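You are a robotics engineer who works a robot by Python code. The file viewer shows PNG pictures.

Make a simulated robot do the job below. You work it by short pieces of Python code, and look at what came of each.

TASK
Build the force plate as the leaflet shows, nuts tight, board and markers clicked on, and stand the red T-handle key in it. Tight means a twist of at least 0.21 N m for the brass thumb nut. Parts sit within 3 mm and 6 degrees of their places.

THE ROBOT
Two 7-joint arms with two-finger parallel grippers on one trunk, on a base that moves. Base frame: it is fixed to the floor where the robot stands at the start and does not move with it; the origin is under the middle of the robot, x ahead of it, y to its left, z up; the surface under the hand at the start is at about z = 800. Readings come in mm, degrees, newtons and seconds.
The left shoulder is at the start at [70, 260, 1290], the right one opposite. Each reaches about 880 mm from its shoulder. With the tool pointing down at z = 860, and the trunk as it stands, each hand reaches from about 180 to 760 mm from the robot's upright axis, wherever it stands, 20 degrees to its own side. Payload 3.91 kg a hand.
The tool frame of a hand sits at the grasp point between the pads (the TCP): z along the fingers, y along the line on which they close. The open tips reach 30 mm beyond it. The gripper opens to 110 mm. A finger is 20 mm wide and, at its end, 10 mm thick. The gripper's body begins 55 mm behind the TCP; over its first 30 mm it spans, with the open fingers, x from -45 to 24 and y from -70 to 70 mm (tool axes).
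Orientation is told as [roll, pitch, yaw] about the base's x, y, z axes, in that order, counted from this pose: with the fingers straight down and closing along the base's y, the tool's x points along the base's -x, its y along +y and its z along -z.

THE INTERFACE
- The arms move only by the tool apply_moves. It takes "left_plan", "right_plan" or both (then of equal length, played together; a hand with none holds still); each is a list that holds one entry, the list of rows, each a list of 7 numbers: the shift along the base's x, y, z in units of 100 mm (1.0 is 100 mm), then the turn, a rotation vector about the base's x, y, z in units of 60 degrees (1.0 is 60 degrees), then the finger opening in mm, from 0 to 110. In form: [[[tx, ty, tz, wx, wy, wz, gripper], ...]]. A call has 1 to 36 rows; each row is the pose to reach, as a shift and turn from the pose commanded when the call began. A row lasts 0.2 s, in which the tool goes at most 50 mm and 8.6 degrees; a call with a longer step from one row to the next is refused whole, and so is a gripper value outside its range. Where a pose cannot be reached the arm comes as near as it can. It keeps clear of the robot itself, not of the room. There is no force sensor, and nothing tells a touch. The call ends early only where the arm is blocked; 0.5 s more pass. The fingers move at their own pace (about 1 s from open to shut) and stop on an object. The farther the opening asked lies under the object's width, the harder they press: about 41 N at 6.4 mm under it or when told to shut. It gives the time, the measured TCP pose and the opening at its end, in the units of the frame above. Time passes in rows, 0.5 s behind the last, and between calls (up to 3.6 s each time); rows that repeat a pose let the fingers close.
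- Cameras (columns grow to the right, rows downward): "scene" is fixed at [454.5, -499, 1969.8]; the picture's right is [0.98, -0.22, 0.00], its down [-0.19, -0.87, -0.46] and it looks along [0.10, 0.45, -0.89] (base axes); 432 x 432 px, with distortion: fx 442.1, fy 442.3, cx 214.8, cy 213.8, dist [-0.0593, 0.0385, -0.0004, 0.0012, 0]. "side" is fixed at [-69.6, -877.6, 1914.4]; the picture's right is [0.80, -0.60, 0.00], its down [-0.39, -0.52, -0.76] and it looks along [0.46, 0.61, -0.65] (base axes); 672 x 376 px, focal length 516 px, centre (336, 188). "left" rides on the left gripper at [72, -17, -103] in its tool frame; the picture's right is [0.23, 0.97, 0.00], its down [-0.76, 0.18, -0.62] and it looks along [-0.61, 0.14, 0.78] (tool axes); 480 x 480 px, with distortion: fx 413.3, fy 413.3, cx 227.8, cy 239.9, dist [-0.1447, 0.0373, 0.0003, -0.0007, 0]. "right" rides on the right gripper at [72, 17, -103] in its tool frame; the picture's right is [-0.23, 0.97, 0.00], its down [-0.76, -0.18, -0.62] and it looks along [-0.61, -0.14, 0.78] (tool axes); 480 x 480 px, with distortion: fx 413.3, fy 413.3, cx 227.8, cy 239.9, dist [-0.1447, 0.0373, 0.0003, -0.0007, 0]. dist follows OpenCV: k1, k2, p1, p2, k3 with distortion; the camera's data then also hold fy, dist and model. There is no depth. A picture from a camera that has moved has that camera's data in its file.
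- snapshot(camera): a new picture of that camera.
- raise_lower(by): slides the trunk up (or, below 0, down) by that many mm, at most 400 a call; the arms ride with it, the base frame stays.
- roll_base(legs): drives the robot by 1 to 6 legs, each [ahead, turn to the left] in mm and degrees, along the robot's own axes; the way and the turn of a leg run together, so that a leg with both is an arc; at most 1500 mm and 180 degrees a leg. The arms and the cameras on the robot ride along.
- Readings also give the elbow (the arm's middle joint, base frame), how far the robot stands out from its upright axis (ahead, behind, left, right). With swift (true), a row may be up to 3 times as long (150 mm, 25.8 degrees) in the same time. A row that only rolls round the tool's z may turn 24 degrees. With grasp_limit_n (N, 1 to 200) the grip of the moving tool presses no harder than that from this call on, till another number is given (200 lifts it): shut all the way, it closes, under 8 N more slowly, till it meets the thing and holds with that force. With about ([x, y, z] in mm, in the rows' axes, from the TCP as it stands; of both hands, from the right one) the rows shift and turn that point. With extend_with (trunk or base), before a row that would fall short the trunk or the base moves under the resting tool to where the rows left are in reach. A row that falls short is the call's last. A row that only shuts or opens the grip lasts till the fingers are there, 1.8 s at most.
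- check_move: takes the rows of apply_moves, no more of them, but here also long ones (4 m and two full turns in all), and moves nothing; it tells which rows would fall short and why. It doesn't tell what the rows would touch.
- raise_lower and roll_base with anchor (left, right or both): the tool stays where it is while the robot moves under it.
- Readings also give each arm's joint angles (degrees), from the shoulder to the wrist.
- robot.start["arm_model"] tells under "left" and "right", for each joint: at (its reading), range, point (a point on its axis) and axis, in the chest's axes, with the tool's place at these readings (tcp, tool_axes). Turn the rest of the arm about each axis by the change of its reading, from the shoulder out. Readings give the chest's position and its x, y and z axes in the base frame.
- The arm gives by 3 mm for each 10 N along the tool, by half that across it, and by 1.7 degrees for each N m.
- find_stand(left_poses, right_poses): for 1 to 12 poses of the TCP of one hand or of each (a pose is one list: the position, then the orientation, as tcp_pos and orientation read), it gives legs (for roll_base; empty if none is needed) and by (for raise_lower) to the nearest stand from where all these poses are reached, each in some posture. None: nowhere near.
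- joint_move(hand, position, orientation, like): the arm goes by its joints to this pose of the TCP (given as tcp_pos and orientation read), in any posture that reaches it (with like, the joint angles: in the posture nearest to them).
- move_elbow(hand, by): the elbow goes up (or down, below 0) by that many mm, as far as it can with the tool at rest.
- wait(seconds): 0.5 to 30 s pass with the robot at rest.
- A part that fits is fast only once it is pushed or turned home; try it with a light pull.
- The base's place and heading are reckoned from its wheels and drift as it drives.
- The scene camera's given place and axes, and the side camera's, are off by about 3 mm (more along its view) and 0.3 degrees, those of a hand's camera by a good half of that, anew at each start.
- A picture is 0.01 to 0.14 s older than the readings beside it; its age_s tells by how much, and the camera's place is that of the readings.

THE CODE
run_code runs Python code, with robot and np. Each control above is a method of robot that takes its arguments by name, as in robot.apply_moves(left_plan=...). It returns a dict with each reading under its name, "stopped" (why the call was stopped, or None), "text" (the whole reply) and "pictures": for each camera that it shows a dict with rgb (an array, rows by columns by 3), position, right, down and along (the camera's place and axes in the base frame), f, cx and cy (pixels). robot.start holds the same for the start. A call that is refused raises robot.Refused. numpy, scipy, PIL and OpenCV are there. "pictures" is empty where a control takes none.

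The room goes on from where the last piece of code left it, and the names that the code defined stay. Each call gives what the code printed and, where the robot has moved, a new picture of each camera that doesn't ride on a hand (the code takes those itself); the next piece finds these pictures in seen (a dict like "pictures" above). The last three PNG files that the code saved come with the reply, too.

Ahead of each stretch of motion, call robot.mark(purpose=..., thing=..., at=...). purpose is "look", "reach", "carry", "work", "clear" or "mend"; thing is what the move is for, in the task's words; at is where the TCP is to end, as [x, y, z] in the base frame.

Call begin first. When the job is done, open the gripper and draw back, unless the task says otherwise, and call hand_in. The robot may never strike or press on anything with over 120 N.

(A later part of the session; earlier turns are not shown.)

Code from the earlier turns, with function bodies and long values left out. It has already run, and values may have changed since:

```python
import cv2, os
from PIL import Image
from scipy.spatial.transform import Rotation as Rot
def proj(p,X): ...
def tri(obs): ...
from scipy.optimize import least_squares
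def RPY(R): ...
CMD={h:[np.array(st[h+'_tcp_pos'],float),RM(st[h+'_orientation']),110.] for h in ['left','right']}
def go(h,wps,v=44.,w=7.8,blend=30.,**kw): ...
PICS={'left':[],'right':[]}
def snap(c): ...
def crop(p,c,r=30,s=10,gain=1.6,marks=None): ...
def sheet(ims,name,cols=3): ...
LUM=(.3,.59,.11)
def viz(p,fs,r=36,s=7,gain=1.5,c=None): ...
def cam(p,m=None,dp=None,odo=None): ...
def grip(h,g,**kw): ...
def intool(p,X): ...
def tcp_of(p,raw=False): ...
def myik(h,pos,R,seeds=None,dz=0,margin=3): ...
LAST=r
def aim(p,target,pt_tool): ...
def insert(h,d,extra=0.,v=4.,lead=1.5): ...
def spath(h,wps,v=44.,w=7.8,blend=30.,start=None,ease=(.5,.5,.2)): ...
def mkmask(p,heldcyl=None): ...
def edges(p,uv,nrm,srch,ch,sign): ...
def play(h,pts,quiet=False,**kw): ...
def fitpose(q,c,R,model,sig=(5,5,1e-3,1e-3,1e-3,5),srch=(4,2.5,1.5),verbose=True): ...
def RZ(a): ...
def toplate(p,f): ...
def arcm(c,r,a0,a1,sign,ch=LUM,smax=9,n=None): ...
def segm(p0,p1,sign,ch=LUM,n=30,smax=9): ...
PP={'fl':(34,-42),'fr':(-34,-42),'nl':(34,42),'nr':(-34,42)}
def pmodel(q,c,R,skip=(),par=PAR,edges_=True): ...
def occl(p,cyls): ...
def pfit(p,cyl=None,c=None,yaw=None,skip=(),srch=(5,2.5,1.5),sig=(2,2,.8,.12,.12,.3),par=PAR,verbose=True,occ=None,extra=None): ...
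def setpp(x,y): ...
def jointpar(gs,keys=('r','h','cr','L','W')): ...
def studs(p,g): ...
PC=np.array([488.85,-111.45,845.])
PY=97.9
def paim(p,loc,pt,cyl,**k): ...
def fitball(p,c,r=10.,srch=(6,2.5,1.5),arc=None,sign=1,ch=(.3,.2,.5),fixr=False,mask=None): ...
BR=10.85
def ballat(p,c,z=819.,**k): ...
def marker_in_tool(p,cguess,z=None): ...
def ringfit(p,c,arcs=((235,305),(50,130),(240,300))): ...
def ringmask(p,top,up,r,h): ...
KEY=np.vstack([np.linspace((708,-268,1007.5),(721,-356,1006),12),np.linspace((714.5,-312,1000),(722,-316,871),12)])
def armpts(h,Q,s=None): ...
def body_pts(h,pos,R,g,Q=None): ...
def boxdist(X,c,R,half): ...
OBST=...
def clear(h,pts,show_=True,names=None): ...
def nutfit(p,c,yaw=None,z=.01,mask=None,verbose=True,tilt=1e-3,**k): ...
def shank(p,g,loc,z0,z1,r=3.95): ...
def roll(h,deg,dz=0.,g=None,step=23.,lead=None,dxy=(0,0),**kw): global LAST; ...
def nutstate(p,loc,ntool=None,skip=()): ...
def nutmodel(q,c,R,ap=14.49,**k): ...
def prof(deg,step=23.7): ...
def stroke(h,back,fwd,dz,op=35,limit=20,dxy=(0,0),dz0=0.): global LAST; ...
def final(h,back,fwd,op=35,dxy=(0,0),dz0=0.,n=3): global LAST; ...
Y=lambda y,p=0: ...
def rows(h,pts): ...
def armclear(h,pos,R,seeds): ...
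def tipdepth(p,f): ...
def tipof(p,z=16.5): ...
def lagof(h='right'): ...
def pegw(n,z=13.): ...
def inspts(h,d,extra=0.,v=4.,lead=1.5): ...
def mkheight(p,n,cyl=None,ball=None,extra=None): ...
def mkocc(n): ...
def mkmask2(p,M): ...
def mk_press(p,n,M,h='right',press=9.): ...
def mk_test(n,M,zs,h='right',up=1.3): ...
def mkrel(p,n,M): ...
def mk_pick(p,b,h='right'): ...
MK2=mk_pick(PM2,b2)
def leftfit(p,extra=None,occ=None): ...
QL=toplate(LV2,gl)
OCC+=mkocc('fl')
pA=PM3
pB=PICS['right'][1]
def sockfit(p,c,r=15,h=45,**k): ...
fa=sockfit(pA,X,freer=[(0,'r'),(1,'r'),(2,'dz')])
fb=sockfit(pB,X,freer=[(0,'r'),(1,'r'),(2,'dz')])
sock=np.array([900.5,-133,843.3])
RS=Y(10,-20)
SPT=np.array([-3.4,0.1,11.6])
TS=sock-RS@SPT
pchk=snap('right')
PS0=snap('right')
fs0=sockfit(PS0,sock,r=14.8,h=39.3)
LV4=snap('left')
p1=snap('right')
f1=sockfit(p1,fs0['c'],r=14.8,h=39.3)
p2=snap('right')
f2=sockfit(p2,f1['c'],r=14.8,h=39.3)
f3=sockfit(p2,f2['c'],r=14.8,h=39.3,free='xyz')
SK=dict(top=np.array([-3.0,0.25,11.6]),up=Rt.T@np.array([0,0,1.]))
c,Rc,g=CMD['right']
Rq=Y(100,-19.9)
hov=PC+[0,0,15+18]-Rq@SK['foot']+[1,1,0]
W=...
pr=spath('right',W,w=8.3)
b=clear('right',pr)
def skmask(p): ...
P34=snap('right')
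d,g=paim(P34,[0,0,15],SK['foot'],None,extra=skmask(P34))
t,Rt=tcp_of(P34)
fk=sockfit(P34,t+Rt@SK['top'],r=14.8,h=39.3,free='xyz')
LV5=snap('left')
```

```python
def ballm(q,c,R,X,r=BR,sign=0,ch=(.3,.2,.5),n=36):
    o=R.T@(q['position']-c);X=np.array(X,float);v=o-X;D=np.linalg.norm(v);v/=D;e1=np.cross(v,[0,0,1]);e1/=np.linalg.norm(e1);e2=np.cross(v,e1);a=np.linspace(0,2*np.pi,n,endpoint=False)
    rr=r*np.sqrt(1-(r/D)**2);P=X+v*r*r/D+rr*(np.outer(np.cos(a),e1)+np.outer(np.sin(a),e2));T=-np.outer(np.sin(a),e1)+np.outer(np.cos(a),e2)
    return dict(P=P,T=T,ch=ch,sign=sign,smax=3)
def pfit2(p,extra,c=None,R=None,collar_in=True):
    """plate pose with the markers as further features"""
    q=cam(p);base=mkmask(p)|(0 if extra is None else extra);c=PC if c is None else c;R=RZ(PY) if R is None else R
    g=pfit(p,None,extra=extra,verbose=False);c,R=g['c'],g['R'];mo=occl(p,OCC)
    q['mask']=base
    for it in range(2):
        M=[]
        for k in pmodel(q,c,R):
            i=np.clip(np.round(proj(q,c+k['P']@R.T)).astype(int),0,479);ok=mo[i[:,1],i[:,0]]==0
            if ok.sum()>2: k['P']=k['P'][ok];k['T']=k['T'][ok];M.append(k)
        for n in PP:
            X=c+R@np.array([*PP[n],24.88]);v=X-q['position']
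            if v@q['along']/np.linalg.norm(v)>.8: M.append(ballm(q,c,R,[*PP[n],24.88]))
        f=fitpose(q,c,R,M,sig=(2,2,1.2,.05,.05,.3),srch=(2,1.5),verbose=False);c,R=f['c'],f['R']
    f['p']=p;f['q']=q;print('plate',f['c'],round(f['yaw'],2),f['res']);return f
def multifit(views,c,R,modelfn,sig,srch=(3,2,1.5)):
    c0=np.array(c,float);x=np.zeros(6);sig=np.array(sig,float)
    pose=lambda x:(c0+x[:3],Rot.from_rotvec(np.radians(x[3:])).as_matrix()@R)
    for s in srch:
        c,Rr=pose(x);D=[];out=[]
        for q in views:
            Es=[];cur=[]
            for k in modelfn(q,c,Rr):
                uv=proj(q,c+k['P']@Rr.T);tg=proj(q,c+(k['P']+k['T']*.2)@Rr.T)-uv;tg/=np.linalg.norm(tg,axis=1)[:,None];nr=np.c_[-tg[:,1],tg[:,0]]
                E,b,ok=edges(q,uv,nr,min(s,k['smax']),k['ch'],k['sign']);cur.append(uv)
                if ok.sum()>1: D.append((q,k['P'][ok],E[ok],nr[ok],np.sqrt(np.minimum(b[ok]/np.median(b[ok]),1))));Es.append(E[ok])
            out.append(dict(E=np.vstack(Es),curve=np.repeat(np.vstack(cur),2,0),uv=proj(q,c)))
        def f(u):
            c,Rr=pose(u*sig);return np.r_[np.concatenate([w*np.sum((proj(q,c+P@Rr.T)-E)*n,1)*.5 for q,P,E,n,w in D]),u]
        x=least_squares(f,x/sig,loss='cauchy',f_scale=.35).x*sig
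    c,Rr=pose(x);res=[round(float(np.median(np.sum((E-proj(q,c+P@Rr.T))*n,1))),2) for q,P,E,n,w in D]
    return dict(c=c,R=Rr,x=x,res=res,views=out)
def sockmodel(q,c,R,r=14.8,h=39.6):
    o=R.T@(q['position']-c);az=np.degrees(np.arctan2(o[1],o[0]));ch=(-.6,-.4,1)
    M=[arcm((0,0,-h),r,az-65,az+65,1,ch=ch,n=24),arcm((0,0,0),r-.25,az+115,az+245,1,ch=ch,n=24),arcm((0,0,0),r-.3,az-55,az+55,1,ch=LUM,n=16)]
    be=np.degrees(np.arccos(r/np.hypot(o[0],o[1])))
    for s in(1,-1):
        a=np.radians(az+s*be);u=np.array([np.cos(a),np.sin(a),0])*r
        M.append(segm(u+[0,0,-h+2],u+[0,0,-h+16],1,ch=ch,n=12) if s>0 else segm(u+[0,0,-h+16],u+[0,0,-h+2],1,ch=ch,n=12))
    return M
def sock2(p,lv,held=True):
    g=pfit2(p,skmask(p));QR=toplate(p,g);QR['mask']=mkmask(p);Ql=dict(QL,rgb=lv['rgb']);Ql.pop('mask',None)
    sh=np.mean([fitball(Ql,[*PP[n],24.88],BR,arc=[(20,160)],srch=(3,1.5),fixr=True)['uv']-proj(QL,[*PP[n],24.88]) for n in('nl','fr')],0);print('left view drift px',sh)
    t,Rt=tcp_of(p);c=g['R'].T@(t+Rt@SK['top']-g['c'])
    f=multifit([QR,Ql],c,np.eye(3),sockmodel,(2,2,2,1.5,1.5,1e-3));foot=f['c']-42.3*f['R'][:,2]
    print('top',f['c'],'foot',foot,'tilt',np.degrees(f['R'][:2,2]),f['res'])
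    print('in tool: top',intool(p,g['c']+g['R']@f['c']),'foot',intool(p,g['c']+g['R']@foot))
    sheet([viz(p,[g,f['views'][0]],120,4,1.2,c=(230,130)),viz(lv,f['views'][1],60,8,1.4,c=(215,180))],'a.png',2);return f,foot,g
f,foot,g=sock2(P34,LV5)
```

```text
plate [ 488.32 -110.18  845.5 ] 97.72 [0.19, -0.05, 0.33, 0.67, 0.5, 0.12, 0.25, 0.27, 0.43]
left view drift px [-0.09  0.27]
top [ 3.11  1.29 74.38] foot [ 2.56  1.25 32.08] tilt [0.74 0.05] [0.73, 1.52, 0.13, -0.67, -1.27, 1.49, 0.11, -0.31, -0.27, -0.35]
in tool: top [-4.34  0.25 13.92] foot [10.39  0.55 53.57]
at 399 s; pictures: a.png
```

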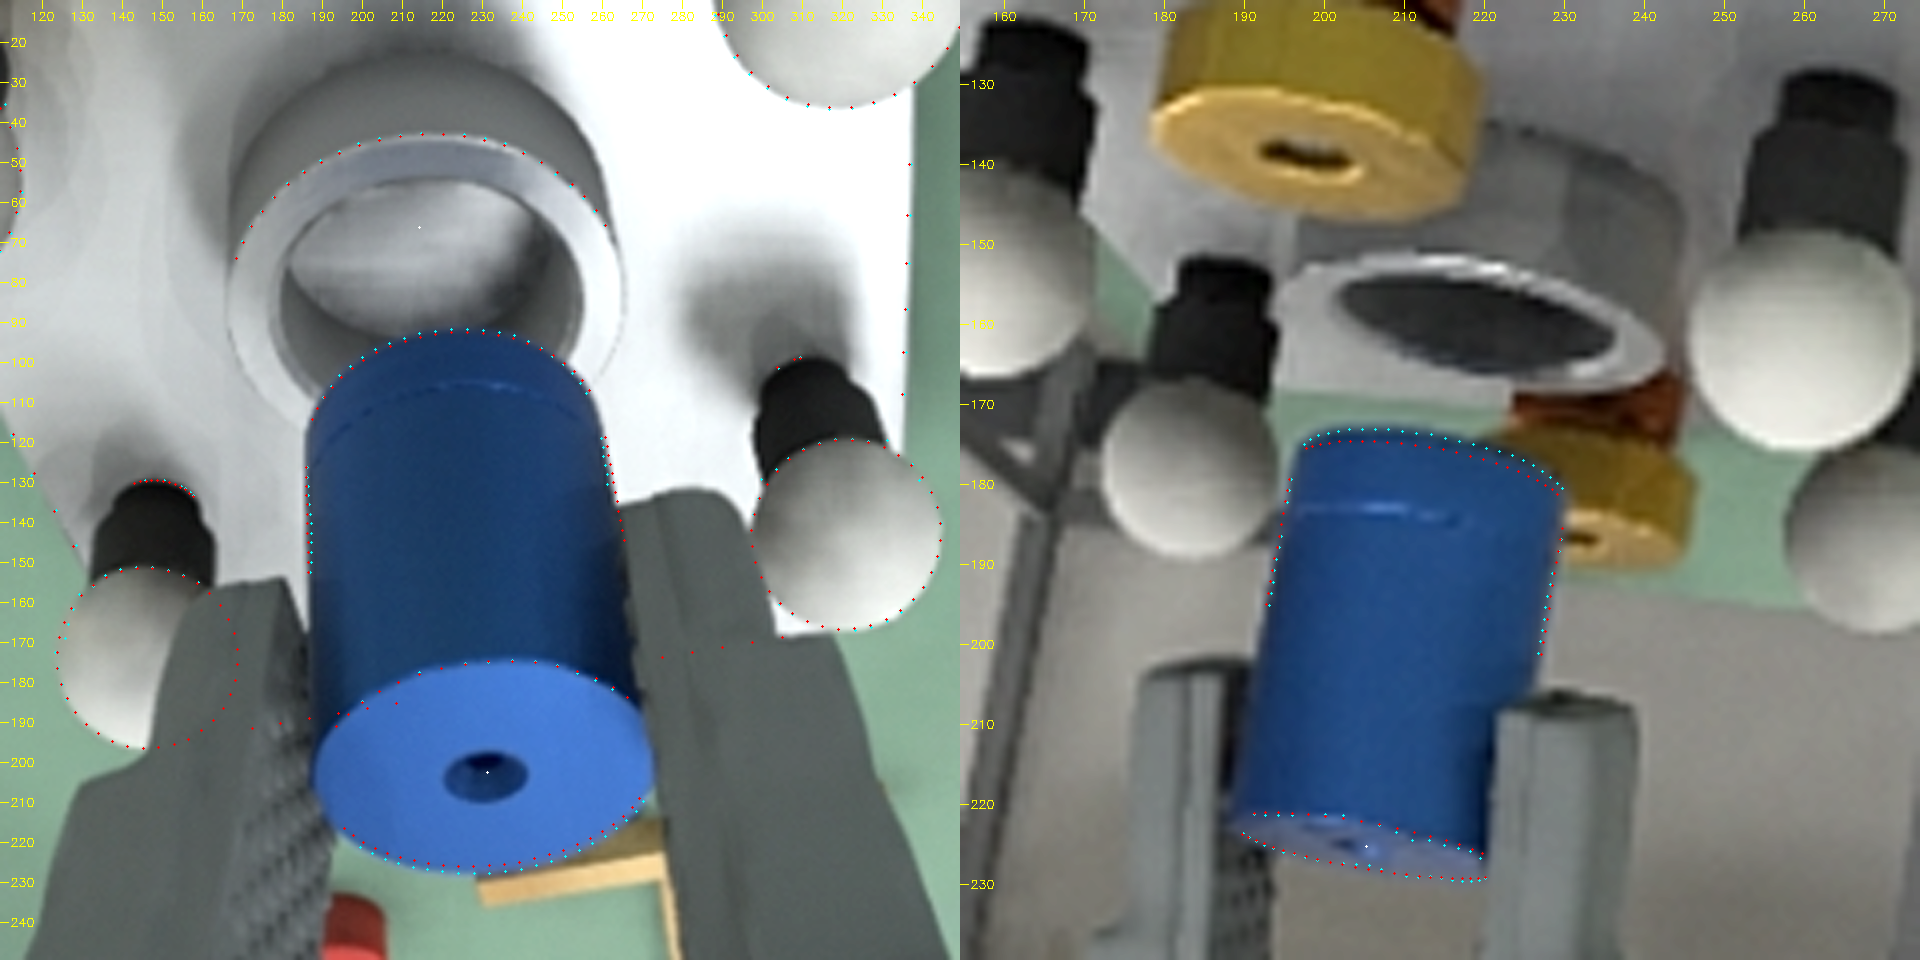

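```python
import inspect
P35=snap('right');LV6=snap('left')
Image.fromarray(np.hstack([cv2.resize(P35['rgb'],None,fx=2,fy=2,interpolation=cv2.INTER_CUBIC),cv2.resize(LV6['rgb'][::-1,::-1],None,fx=2,fy=2,interpolation=cv2.INTER_CUBIC)])).save('b.png')
```

```text
at 399 s; pictures: b.png
```

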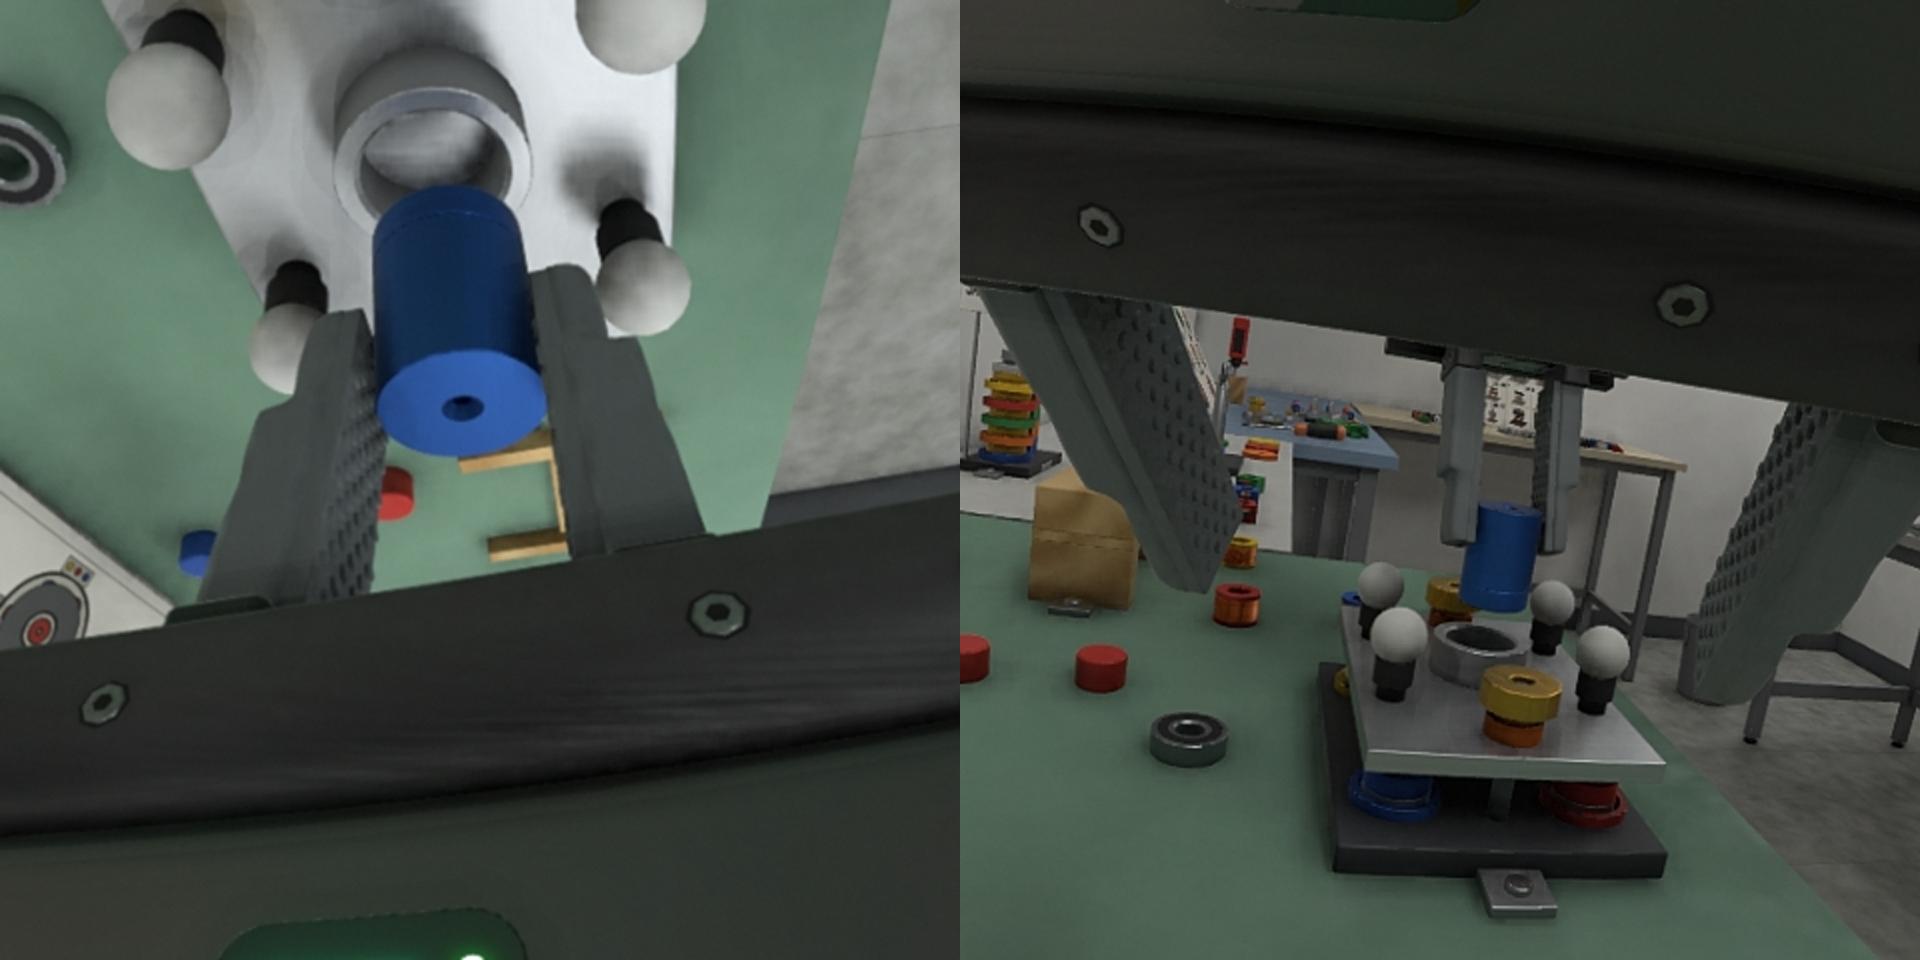

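```python
g=pfit2(P35,skmask(P35));QR=toplate(P35,g);QR['mask']=mkmask(P35);Ql=dict(QL,rgb=LV6['rgb']);Ql.pop('mask',None)
t,Rt=tcp_of(P35);c=g['R'].T@(t+Rt@SK['top']-g['c'])
print('init top',c)
for r_,h_ in[(14.8,39.6),(14.8,41),(15,41),(15,42),(14.8,42.5),(15,40)]:
    f=multifit([QR,Ql],c,np.eye(3),lambda q,c,R:sockmodel(q,c,R,r_,h_),(2,2,2,1.5,1.5,1e-3));foot=f['c']-42.3*f['R'][:,2]
    print(r_,h_,'top',f['c'],'foot',foot,'tilt',np.degrees(f['R'][:2,2]),f['res'])
f=multifit([QR,Ql],c,np.eye(3),lambda q,c,R:sockmodel(q,c,R,14.8,41),(2,2,2,1.5,1.5,1e-3))
sheet([viz(P35,[g,f['views'][0]],120,4,1.2,c=(230,130)),viz(LV6,f['views'][1],60,8,1.8,c=(215,180))],'a.png',2)
```

```text
plate [ 488.32 -110.17  845.5 ] 97.72 [0.2, -0.01, 0.34, 0.68, 0.53, 0.07, 0.24, 0.24, 0.42]
init top [ 1.06  1.22 76.12]
14.8 39.6 top [ 3.05  1.29 74.41] foot [ 2.49  1.28 32.12] tilt [0.77 0.02] [0.64, 1.54, 0.1, -0.57, -1.32, 1.54, 0.08, -0.29, -0.28, -0.29]
14.8 41 top [ 3.2   1.22 74.63] foot [ 3.42  1.06 32.33] tilt [-0.31  0.22] [0.25, 0.43, 0.3, -0.58, -0.88, 0.2, 0.08, 0.21, -0.36, -0.24]
15 41 top [ 3.33  1.19 74.61] foot [ 3.57  1.15 32.31] tilt [-0.32  0.05] [0.06, -0.04, 0.06, -0.9, -1.47, 0.05, 0.1, 0.11, -0.74, -0.37]
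15 42 top [ 3.23  1.15 74.83] foot [ 4.18  1.04 32.54] tilt [-1.29  0.16] [-0.21, -0.78, -0.18, -0.84, -1.25, -0.78, 0.1, 0.68, -0.81, -0.26]
14.8 42.5 top [ 3.03  1.16 74.92] foot [ 4.31  0.91 32.64] tilt [-1.74  0.34] [-0.21, -0.48, -0.21, -0.53, -0.42, -1.1, 0.12, 1.0, -0.49, -0.1]
15 40 top [ 3.38  1.19 74.45] foot [ 3.15  1.22 32.16] tilt [ 0.3  -0.03] [0.7, 0.53, 0.09, -0.95, -1.54, 0.98, 0.12, -0.26, -0.68, -0.44]
at 399 s; pictures: a.png
```

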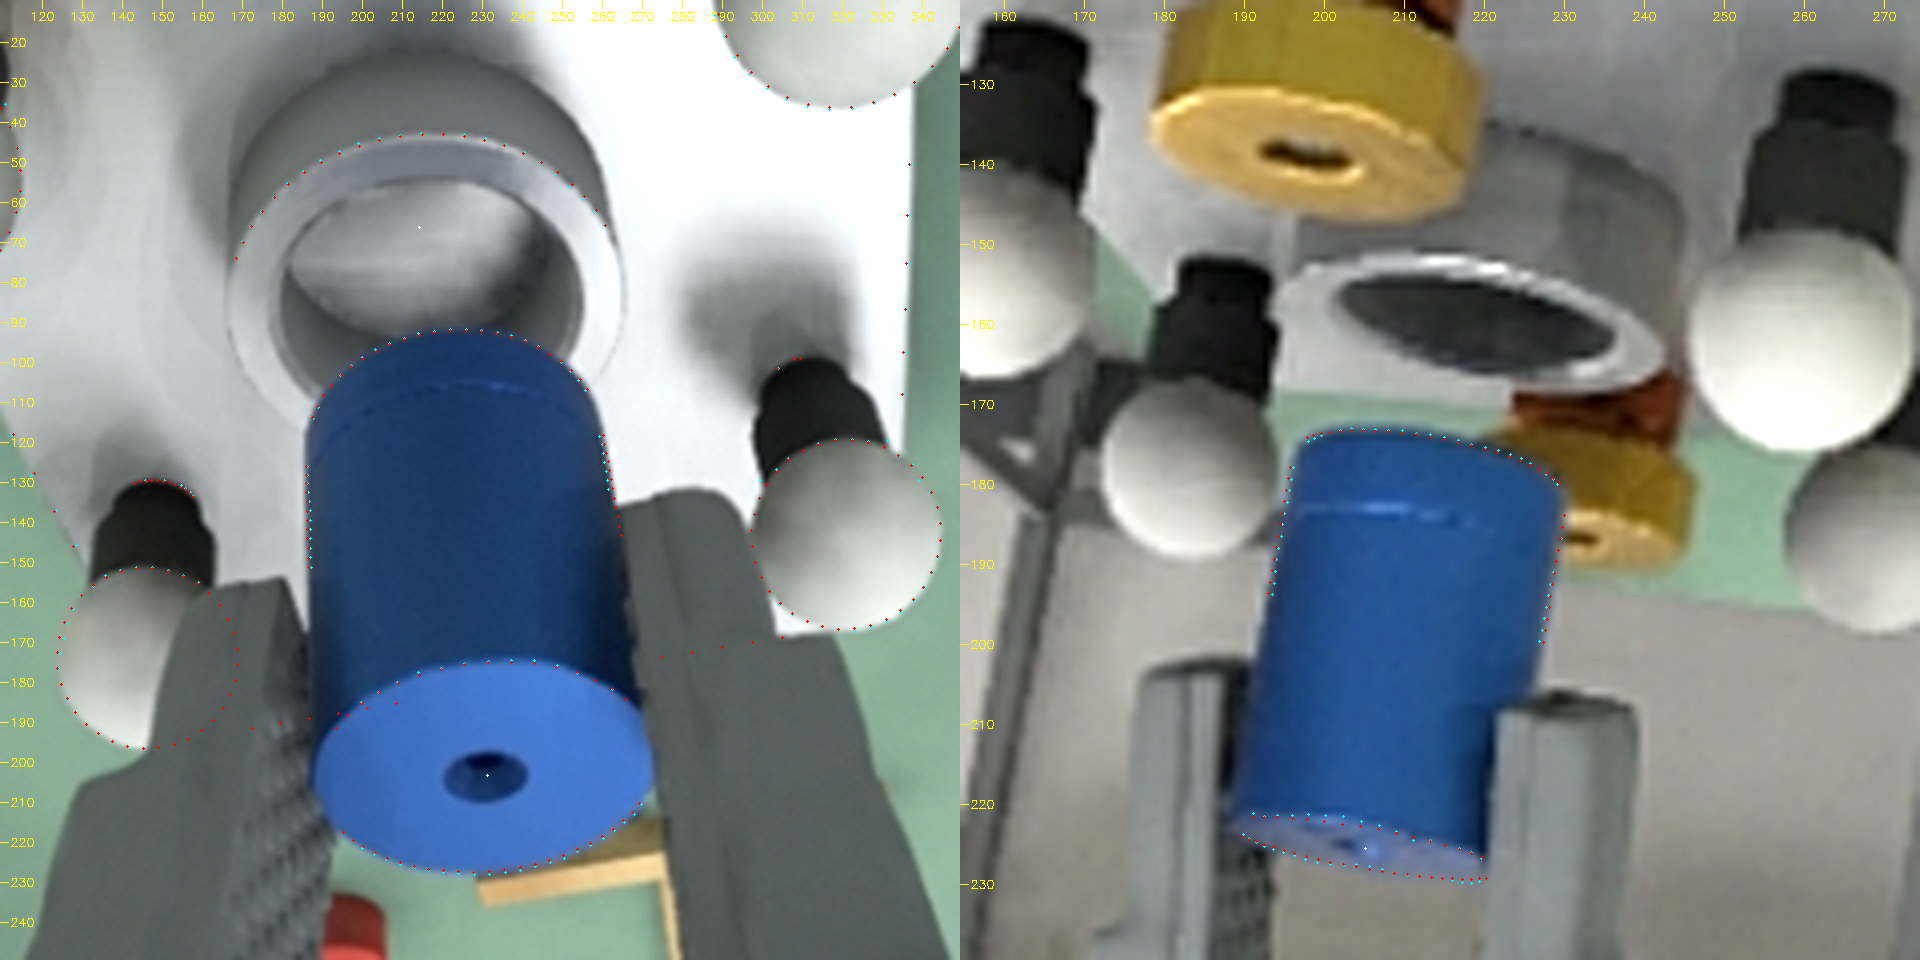

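```python
Rp=g['R'];d=Rp@np.array([-2.9,-1.15,0])+[0,0,-14.8]
p,R,gg=CMD['right']
robot.mark(purpose='carry',thing='blue socket',at=[float(x) for x in (p+d+[0,0,-17.5])])
play('right',[(p+d*[.7,.7,.45],R,gg),(p+d*[1,1,.85],R,gg),(p+d,R,gg)])
P36=snap('right');LV7=snap('left')
def sock3(P,LV):
    g=pfit2(P,skmask(P));QR=toplate(P,g);QR['mask']=mkmask(P);Ql=dict(QL,rgb=LV['rgb']);Ql.pop('mask',None)
    t,Rt=tcp_of(P);c=g['R'].T@(t+Rt@SK['top']-g['c'])+[1.5,0,-1.2]
    for r_,h_ in[(14.8,40.4),(14.8,41.6),(14.8,41)]:
        f=multifit([QR,Ql],c,np.eye(3),lambda q,c,R:sockmodel(q,c,R,r_,h_),(2,2,2,1.5,1.5,1e-3));foot=f['c']-42.3*f['R'][:,2]
        print(r_,h_,'top',f['c'],'foot',foot,'tilt',np.degrees(f['R'][:2,2]),f['res'])
    sheet([viz(P,[g,f['views'][0]],120,4,1.2,c=(230,130)),viz(LV,f['views'][1],60,8,1.8,c=(215,180))],'a.png',2)
    return f,g
f,g=sock3(P36,LV7)
```

```text
right pos [491.8, -121.3, 917.9] ori [-0.2, -19.5, 99.9] open 29.0 err [-1.46 -1.45  2.12] q [93.0, 12.3, -116.1, 133.5, -49.6, -21.9, 106.8]
t 399.6 stopped None chest [170.7, -108.4, 1249.8]
plate [ 488.34 -110.48  845.12] 97.78 [0.25, 0.06, 0.04, 0.41, 0.56, 0.43, 0.06, 0.24, 0.19, 0.34]
14.8 40.4 top [-1.74 -1.17 61.3 ] foot [-1.84 -1.32 19.  ] tilt [0.14 0.2 ] [0.25, 0.65, 0.21, -0.62, -0.31, 0.44, 0.24, 0.01, -0.67, 0.09]
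14.8 41.6 top [-1.96 -1.2  61.63] foot [-1.22 -1.39 19.34] tilt [-1.    0.26] [-0.14, -0.24, -0.15, -0.45, -0.17, -0.44, 0.05, 0.71, -0.77, 0.12]
14.8 41 top [-1.83 -1.19 61.47] foot [-1.53 -1.36 19.17] tilt [-0.4   0.24] [0.03, 0.21, 0.11, -0.56, -0.22, -0.01, 0.12, 0.35, -0.72, 0.11]
at 400 s; pictures: scene, side, a.png
```

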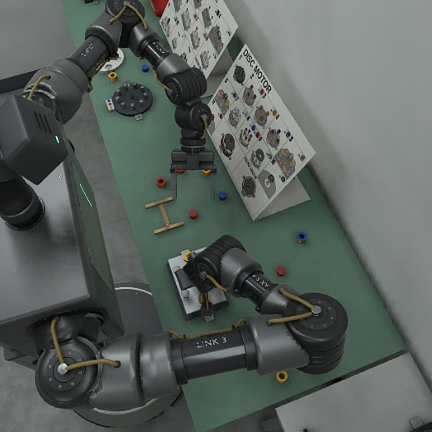

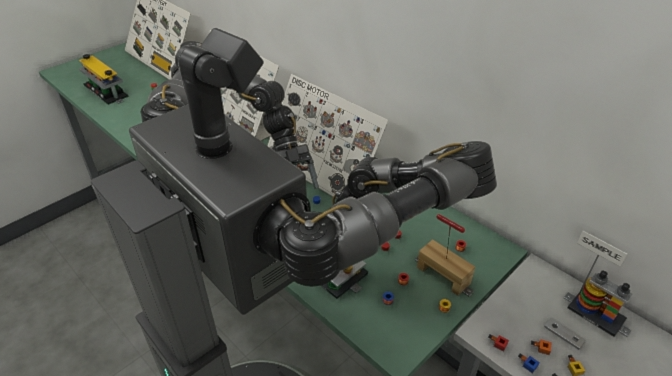

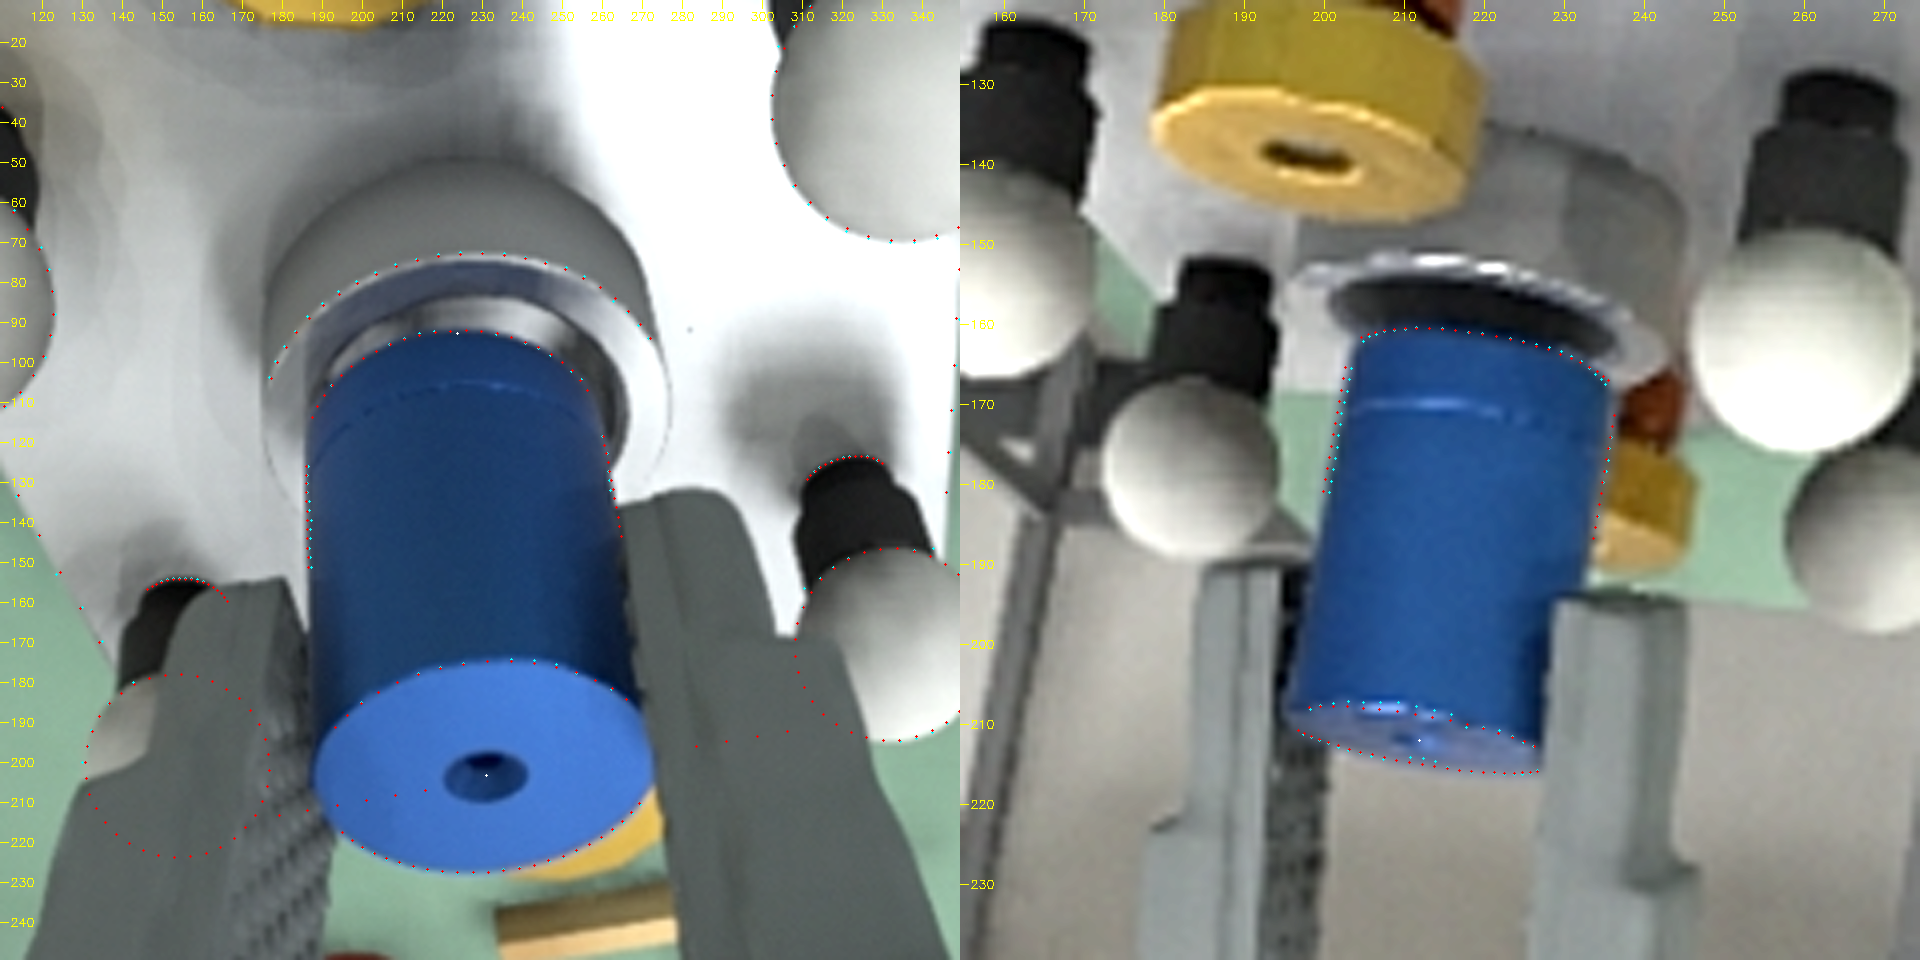

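```python
Rp=g['R'];d=Rp@np.array([1.45,1.25,0])+[0,0,-10.0]
z0=LAST['right_tcp_pos'][2]
r=insert('right',d,0,v=3.5,lead=1.5)
dz=z0-r['right_tcp_pos'][2];print('went down',dz)
if dz>8.3:
    r=insert('right',[0,0,-(19.2-dz)],1.8,v=4,lead=3.5)
    print('went down',z0-r['right_tcp_pos'][2])
P37=snap('right');LV8=snap('left')
f,g=sock3(P37,LV8)
```

```text
right pos [490.1, -119.4, 907.1] ori [-0.2, -19.5, 100.0] open 29.0 err [-1.72 -0.81  1.32] q [91.4, 11.8, -116.6, 132.6, -49.5, -23.1, 105.9]
t 400.8 stopped None chest [170.8, -108.5, 1249.8]
went down 10.799999999999955
right pos [491.7, -119.3, 898.4] ori [-0.1, -19.5, 99.9] open 29.0 err [-0.12 -0.71  2.82] q [89.8, 12.2, -117.1, 131.3, -49.1, -23.6, 104.1]
t 401.6 stopped None chest [170.3, -108.7, 1249.9]
went down 19.5
plate [ 489.3  -110.11  845.8 ] 97.73 [0.25, 0.04, 1.06, -0.81, 0.5, 0.48, 0.2, 0.13, 0.48]
14.8 40.4 top [ 0.55 -0.41 41.56] foot [ 1.43 -0.12 -0.73] tilt [-1.2 -0.4] [-1.8, -0.01, 0.04, -1.0, -1.46, 0.6, 0.24, 0.51, -0.39, 0.26]
14.8 41.6 top [ 0.5  -0.41 41.59] foot [ 1.31 -0.17 -0.7 ] tilt [-1.09 -0.32] [-2.11, 0.02, 0.1, -1.1, -1.91, 0.48, 0.19, 0.54, -0.3, 0.48]
14.8 41 top [ 0.52 -0.4  41.58] foot [ 1.36 -0.1  -0.71] tilt [-1.14 -0.41] [-1.98, 0.0, 0.08, -0.92, -1.17, 0.73, 0.2, 0.52, -0.45, 0.29]
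at 402 s; pictures: scene, side, a.png
```

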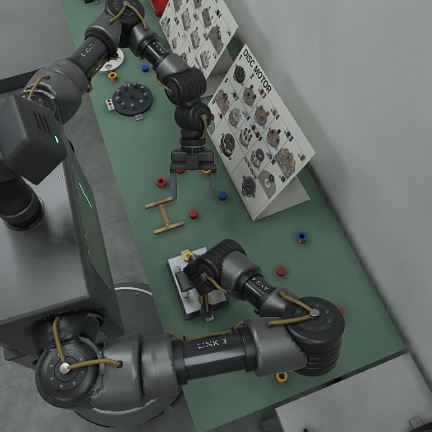

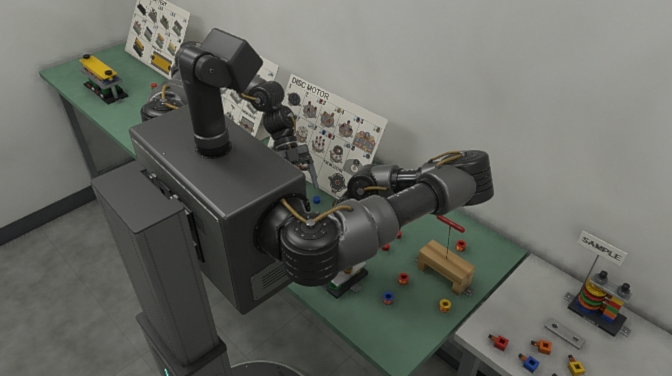

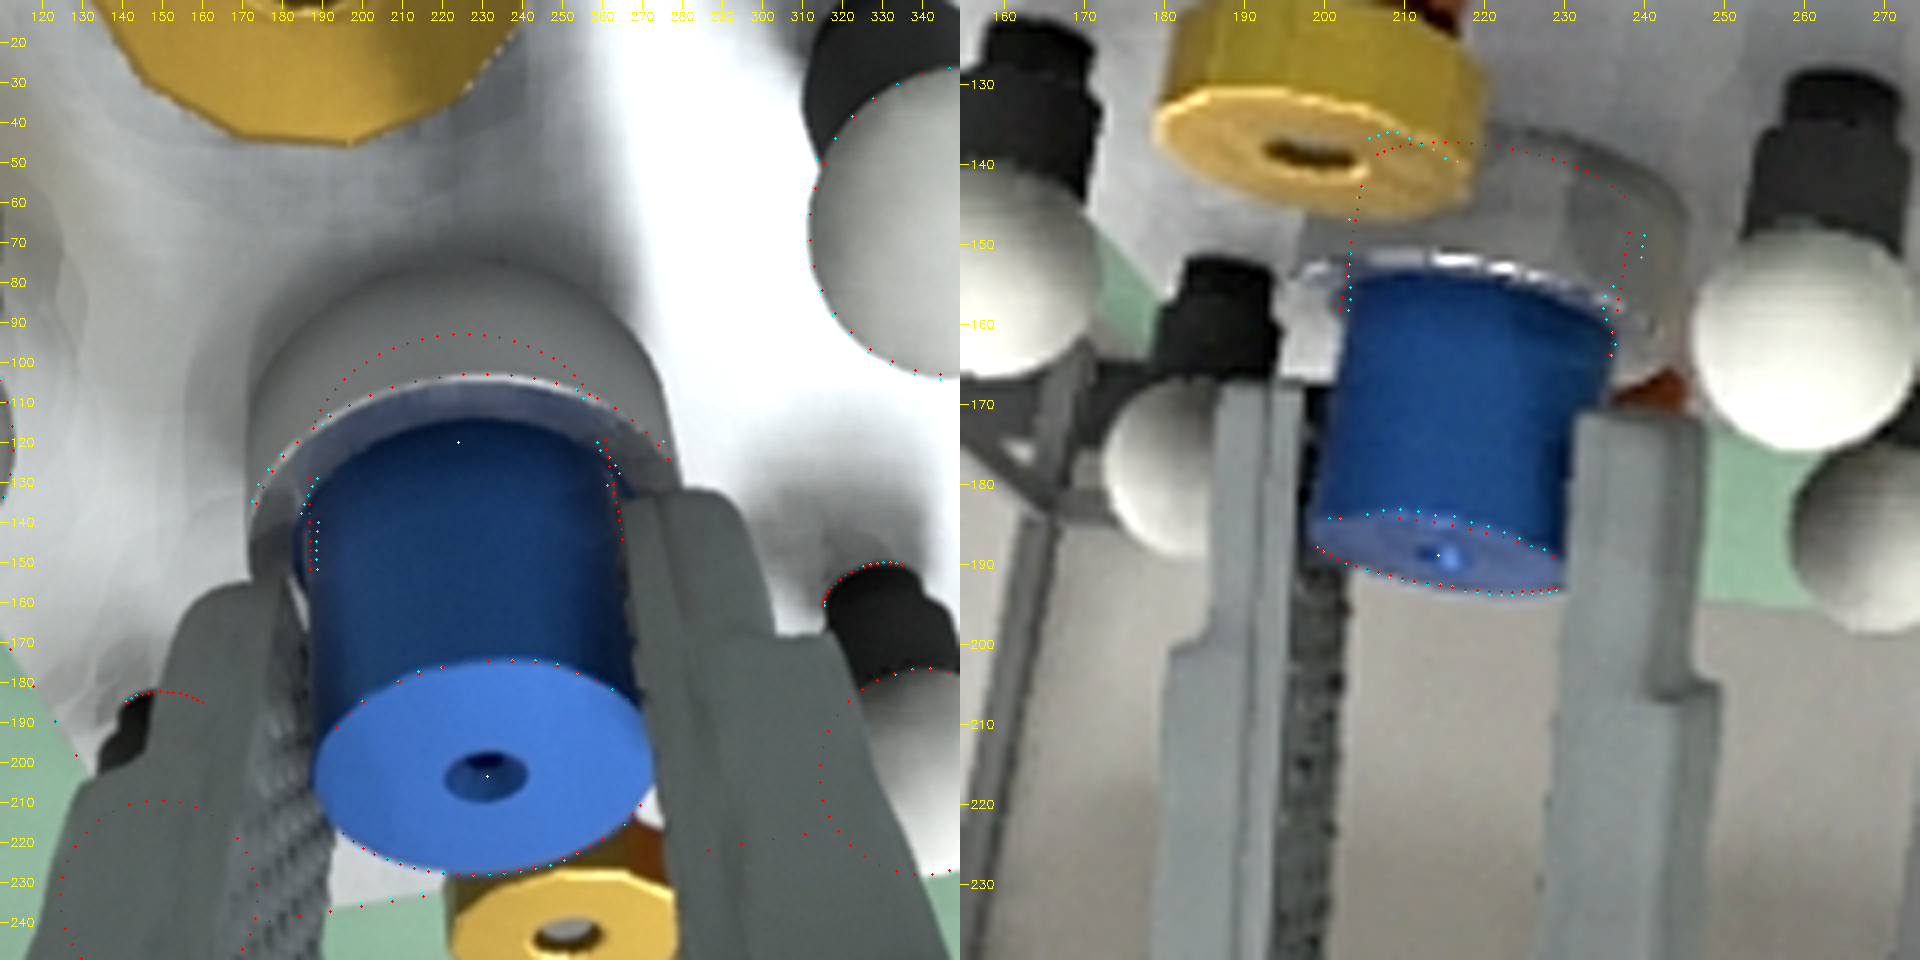

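```python
p0=PICS['right'][0]
uv=proj(cam(p0),[717,-313,950]);print(uv,p0['tcp'],RPY(p0['R']))
ims=[crop(p0,uv,100,4,1.4),crop(seen['side'],(448,245),50,8,1.5)]
sheet(ims,'a.png',2)
print(LAST['right_joint angles'],LAST['chest_pos'] if 'chest_pos' in LAST else [k for k in LAST])
Q=np.array(LAST['right_joint angles'],float)
for pos,R in [((491,-125,960),Y(100,-19.9)),((600,-220,1070),Y(98,-10)),((714.5,-312,1075),Y(98,-5)),((714.5,-312,1005),Y(98,-5)),((714.5,-312,1075),Y(98,-5)),((600,-220,1075),Y(98,-5)),((489,-111,1070),Y(98,-5)),((489,-111,1010),Y(98,-5)),((489,-111,1090),Y(98,-5))]:
    Q,e=myik('right',np.array(pos,float),R,seeds=[Q]);print(pos,np.round(Q),round(e,1))
print([ (j['range']) for j in robot.start['arm_model']['right']['joints']] if 'joints' in robot.start['arm_model']['right'] else robot.start['arm_model']['right'])
print(KEY if 'KEY' in globals() else None, list(OBST))
```

```text
[135.93 211.83] [ 550.  -188.7 1217.4] [0.  0.  5.1]
[89.8, 12.2, -117.1, 131.3, -49.1, -23.6, 104.1] ['stopped', 'text', 'clock', 'left_tcp_pos', 'left_orientation', 'left_opening', 'left_joint angles', 'left_elbow', 'right_tcp_pos', 'right_orientation', 'right_opening', 'right_joint angles', 'right_elbow', "right joints allow a turn about the tool's z of", 'trunk travel left (down, up)', 'robot x, y, heading', 'stands out', 'chest position', 'chest axes', 'pictures']
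(491, -125, 960) [  99.   13. -113.  138.  -51.  -17.  112.] 0.0
(600, -220, 1070) [ 119.   29. -113.  128.  -58.   14.   97.] 0.0
(714.5, -312, 1075) [ 120.   33. -122.  105.  -65.   22.   67.] 0.0
(714.5, -312, 1005) [ 112.   33. -124.  105.  -60.   15.   67.] 0.0
(714.5, -312, 1075) [ 120.   33. -122.  105.  -65.   22.   67.] 0.0
(600, -220, 1075) [ 120.   26. -112.  128.  -62.   16.   99.] 0.0
(489, -111, 1070) [ 120.    4. -102.  135.  -57.   11.  130.] 0.0
(489, -111, 1010) [ 112.    0. -109.  134.  -58.    1.  129.] 0.0
(489, -111, 1090) [ 123.    5. -101.  135.  -57.   14.  130.] 0.0
{'at': [120.23, 19.26, -83.53, 128.77, -83.65, 32.33, -156.94], 'range': [[-66.0, 170.0], [-23.0, 147.0], [-147.0, 147.0], [2.0, 144.0], [-84.0, 84.0], [-115.0, 115.0], [-172.0, 172.0]], 'point': [[69.8, -187.9, 0.1], [69.8, -260.2, 0.1], [162.3, -297.7, 54.0], [385.4, -356.0, 188.1], [332.0, -128.1, 183.1], [370.1, -111.8, 117.6], [370.1, -111.8, 62.6]], 'axis': [[0.0, -1.0, -0.0001], [0.5036, 0.0, -0.8639], [0.8156, -0.33, 0.4754], [-0.5325, -0.1065, 0.8397], [0.7777, 0.3301, 0.5351], [-0.391, 0.9204, 0.0005], [0.0001, 0.0006, -1.0]], 'slides': [False, False, False, False, False, False, False], 'tcp': [370.2, -111.7, -72.4], 'tool_axes': [[-1.0, 0.0007, -0.0001], [0.0007, 1.0, 0.0006], [0.0001, 0.0006, -1.0]]}
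[[ 708.   -268.   1007.5 ]
 [ 709.18 -276.   1007.36]
 [ 710.36 -284.   1007.23]
 [ 711.55 -292.   1007.09]
 [ 712.73 -300.   1006.95]
 [ 713.91 -308.   1006.82]
 [ 715.09 -316.   1006.68]
 [ 716.27 -324.   1006.55]
 [ 717.45 -332.   1006.41]
 [ 718.64 -340.   1006.27]
 [ 719.82 -348.   1006.14]
 [ 721.   -356.   1006.  ]
 [ 714.5  -312.   1000.  ]
 [ 715.18 -312.36  988.27]
 [ 715.86 -312.73  976.55]
 [ 716.55 -313.09  964.82]
 [ 717.23 -313.45  953.09]
 [ 717.91 -313.82  941.36]
 [ 718.59 -314.18  929.64]
 [ 719.27 -314.55  917.91]
 [ 719.95 -314.91  906.18]
 [ 720.64 -315.27  894.45]
 [ 721.32 -315.64  882.73]
 [ 722.   -316.    871.  ]] ['key', 'holder', 'wall', 'tent']
at 402 s; pictures: a.png
```

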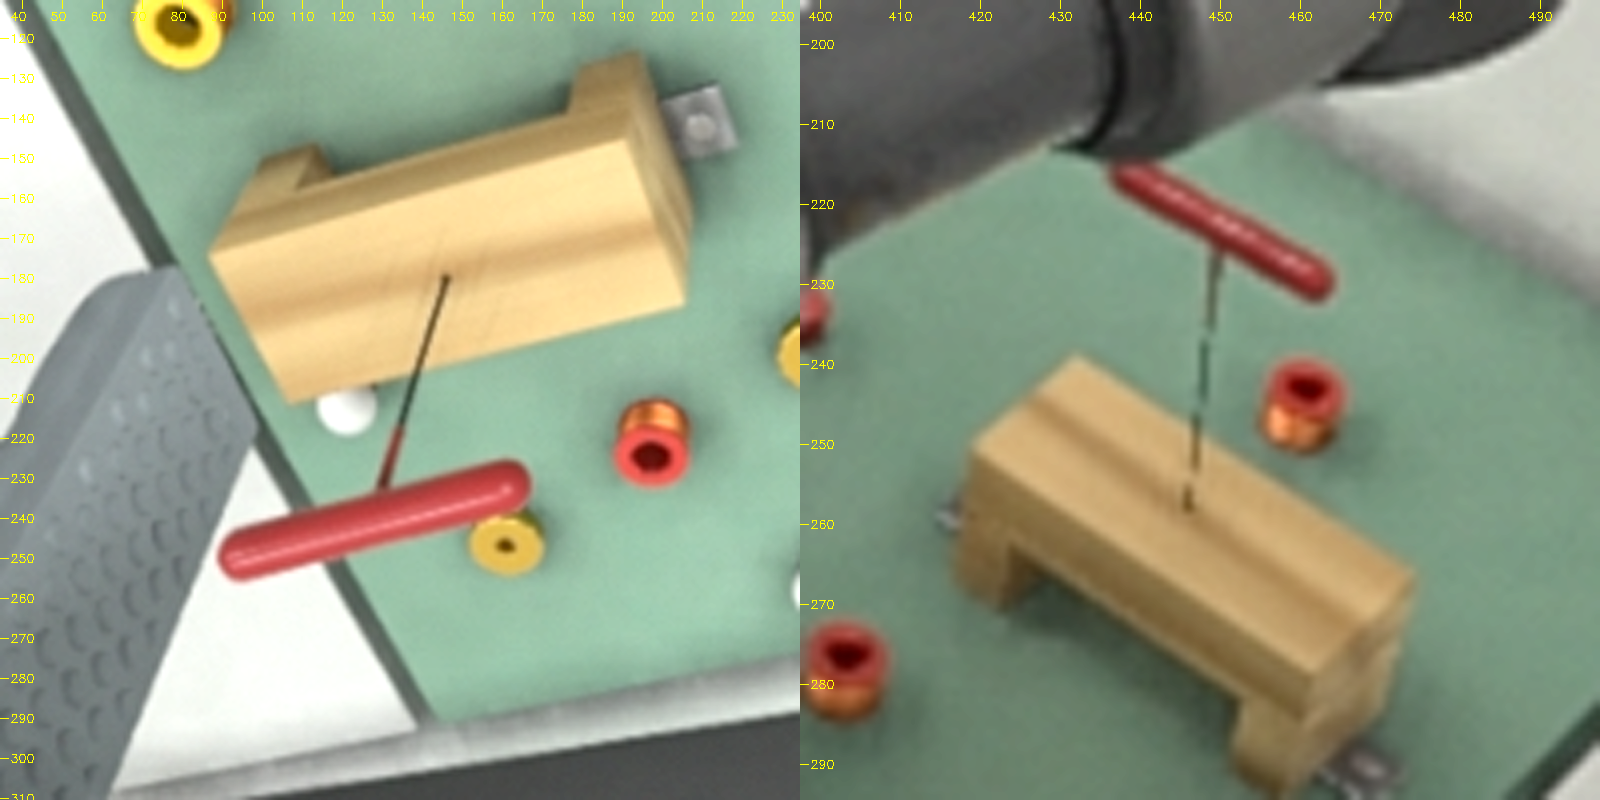

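```python
p,R,gg=CMD['right']
st=[p+[0,0,1.5],R,42]
W=[(p+[0,0,50],R,42,25),(np.array([570,-190,1062.]),Y(98.5,-10),48),(np.array([714.5,-312,1078.]),Y(98,-5),48)]
pts=spath('right',W,start=st)
clear('right',pts)
for x in pts: print(np.round(x[0]),np.round(RPY(x[1])),x[2])
print(LAST['right_elbow'])
```

```text
12 rows {'key': (28, 'fing', 8), 'holder': (168, 'fing', 7), 'wall': (185, 'body', 11), 'tent': (205, 'fing', 0)} end q [ 121.   33. -123.  105.  -64.   23.   68.]
[ 492. -119.  909.] [  0. -20. 100.] 42
[ 493. -119.  933.] [  0. -20. 100.] 42
[ 503. -129.  962.] [  0. -19. 100.] 48
[ 524. -148.  993.] [  0. -16.  99.] 48
[ 544. -167. 1024.] [  0. -13.  99.] 48
[ 567. -187. 1053.] [  0. -11.  99.] 48
[ 597. -212. 1065.] [ 0. -9. 98.] 48
[ 628. -239. 1068.] [ 0. -8. 98.] 48
[ 660. -266. 1072.] [ 0. -7. 98.] 48
[ 692. -293. 1076.] [ 0. -6. 98.] 48
[ 708. -307. 1077.] [ 0. -5. 98.] 48
[ 714. -312. 1078.] [ 0. -5. 98.] 48
[643.3, -379.6, 1233.8]
at 402 s; pictures: none, as the robot has not moved
```

```python
robot.mark(purpose='clear',thing='blue socket',at=[float(x) for x in p+[0,0,50]])
play('right',[(st[0],R,42)]*3)
robot.mark(purpose='reach',thing='red T-handle key',at=[714.5,-312,1006])
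play('right',pts)
K1=snap('right');LV9=snap('left')
Image.fromarray(np.hstack([cv2.resize(K1['rgb'],None,fx=2,fy=2,interpolation=cv2.INTER_CUBIC),crop(LV9,(215,160),80,6,1.8)])).save('b.png')
```

```text
right pos [491.9, -119.0, 898.0] ori [-0.1, -19.5, 99.9] open 41.7 err [ 0.08 -0.41  0.92] q [89.9, 12.3, -117.0, 131.2, -49.1, -23.5, 103.8]
t 402.3 stopped None chest [170.8, -108.5, 1249.8]
right pos [712.9, -311.6, 1079.4] ori [0.0, -5.0, 98.0] open 47.7 err [-1.6  0.4  1.4] q [120.0, 33.5, -121.0, 105.6, -65.5, 22.1, 67.7]
t 405.2 stopped None chest [169.8, -110.0, 1252.0]
at 405 s; pictures: scene, side, b.png
```

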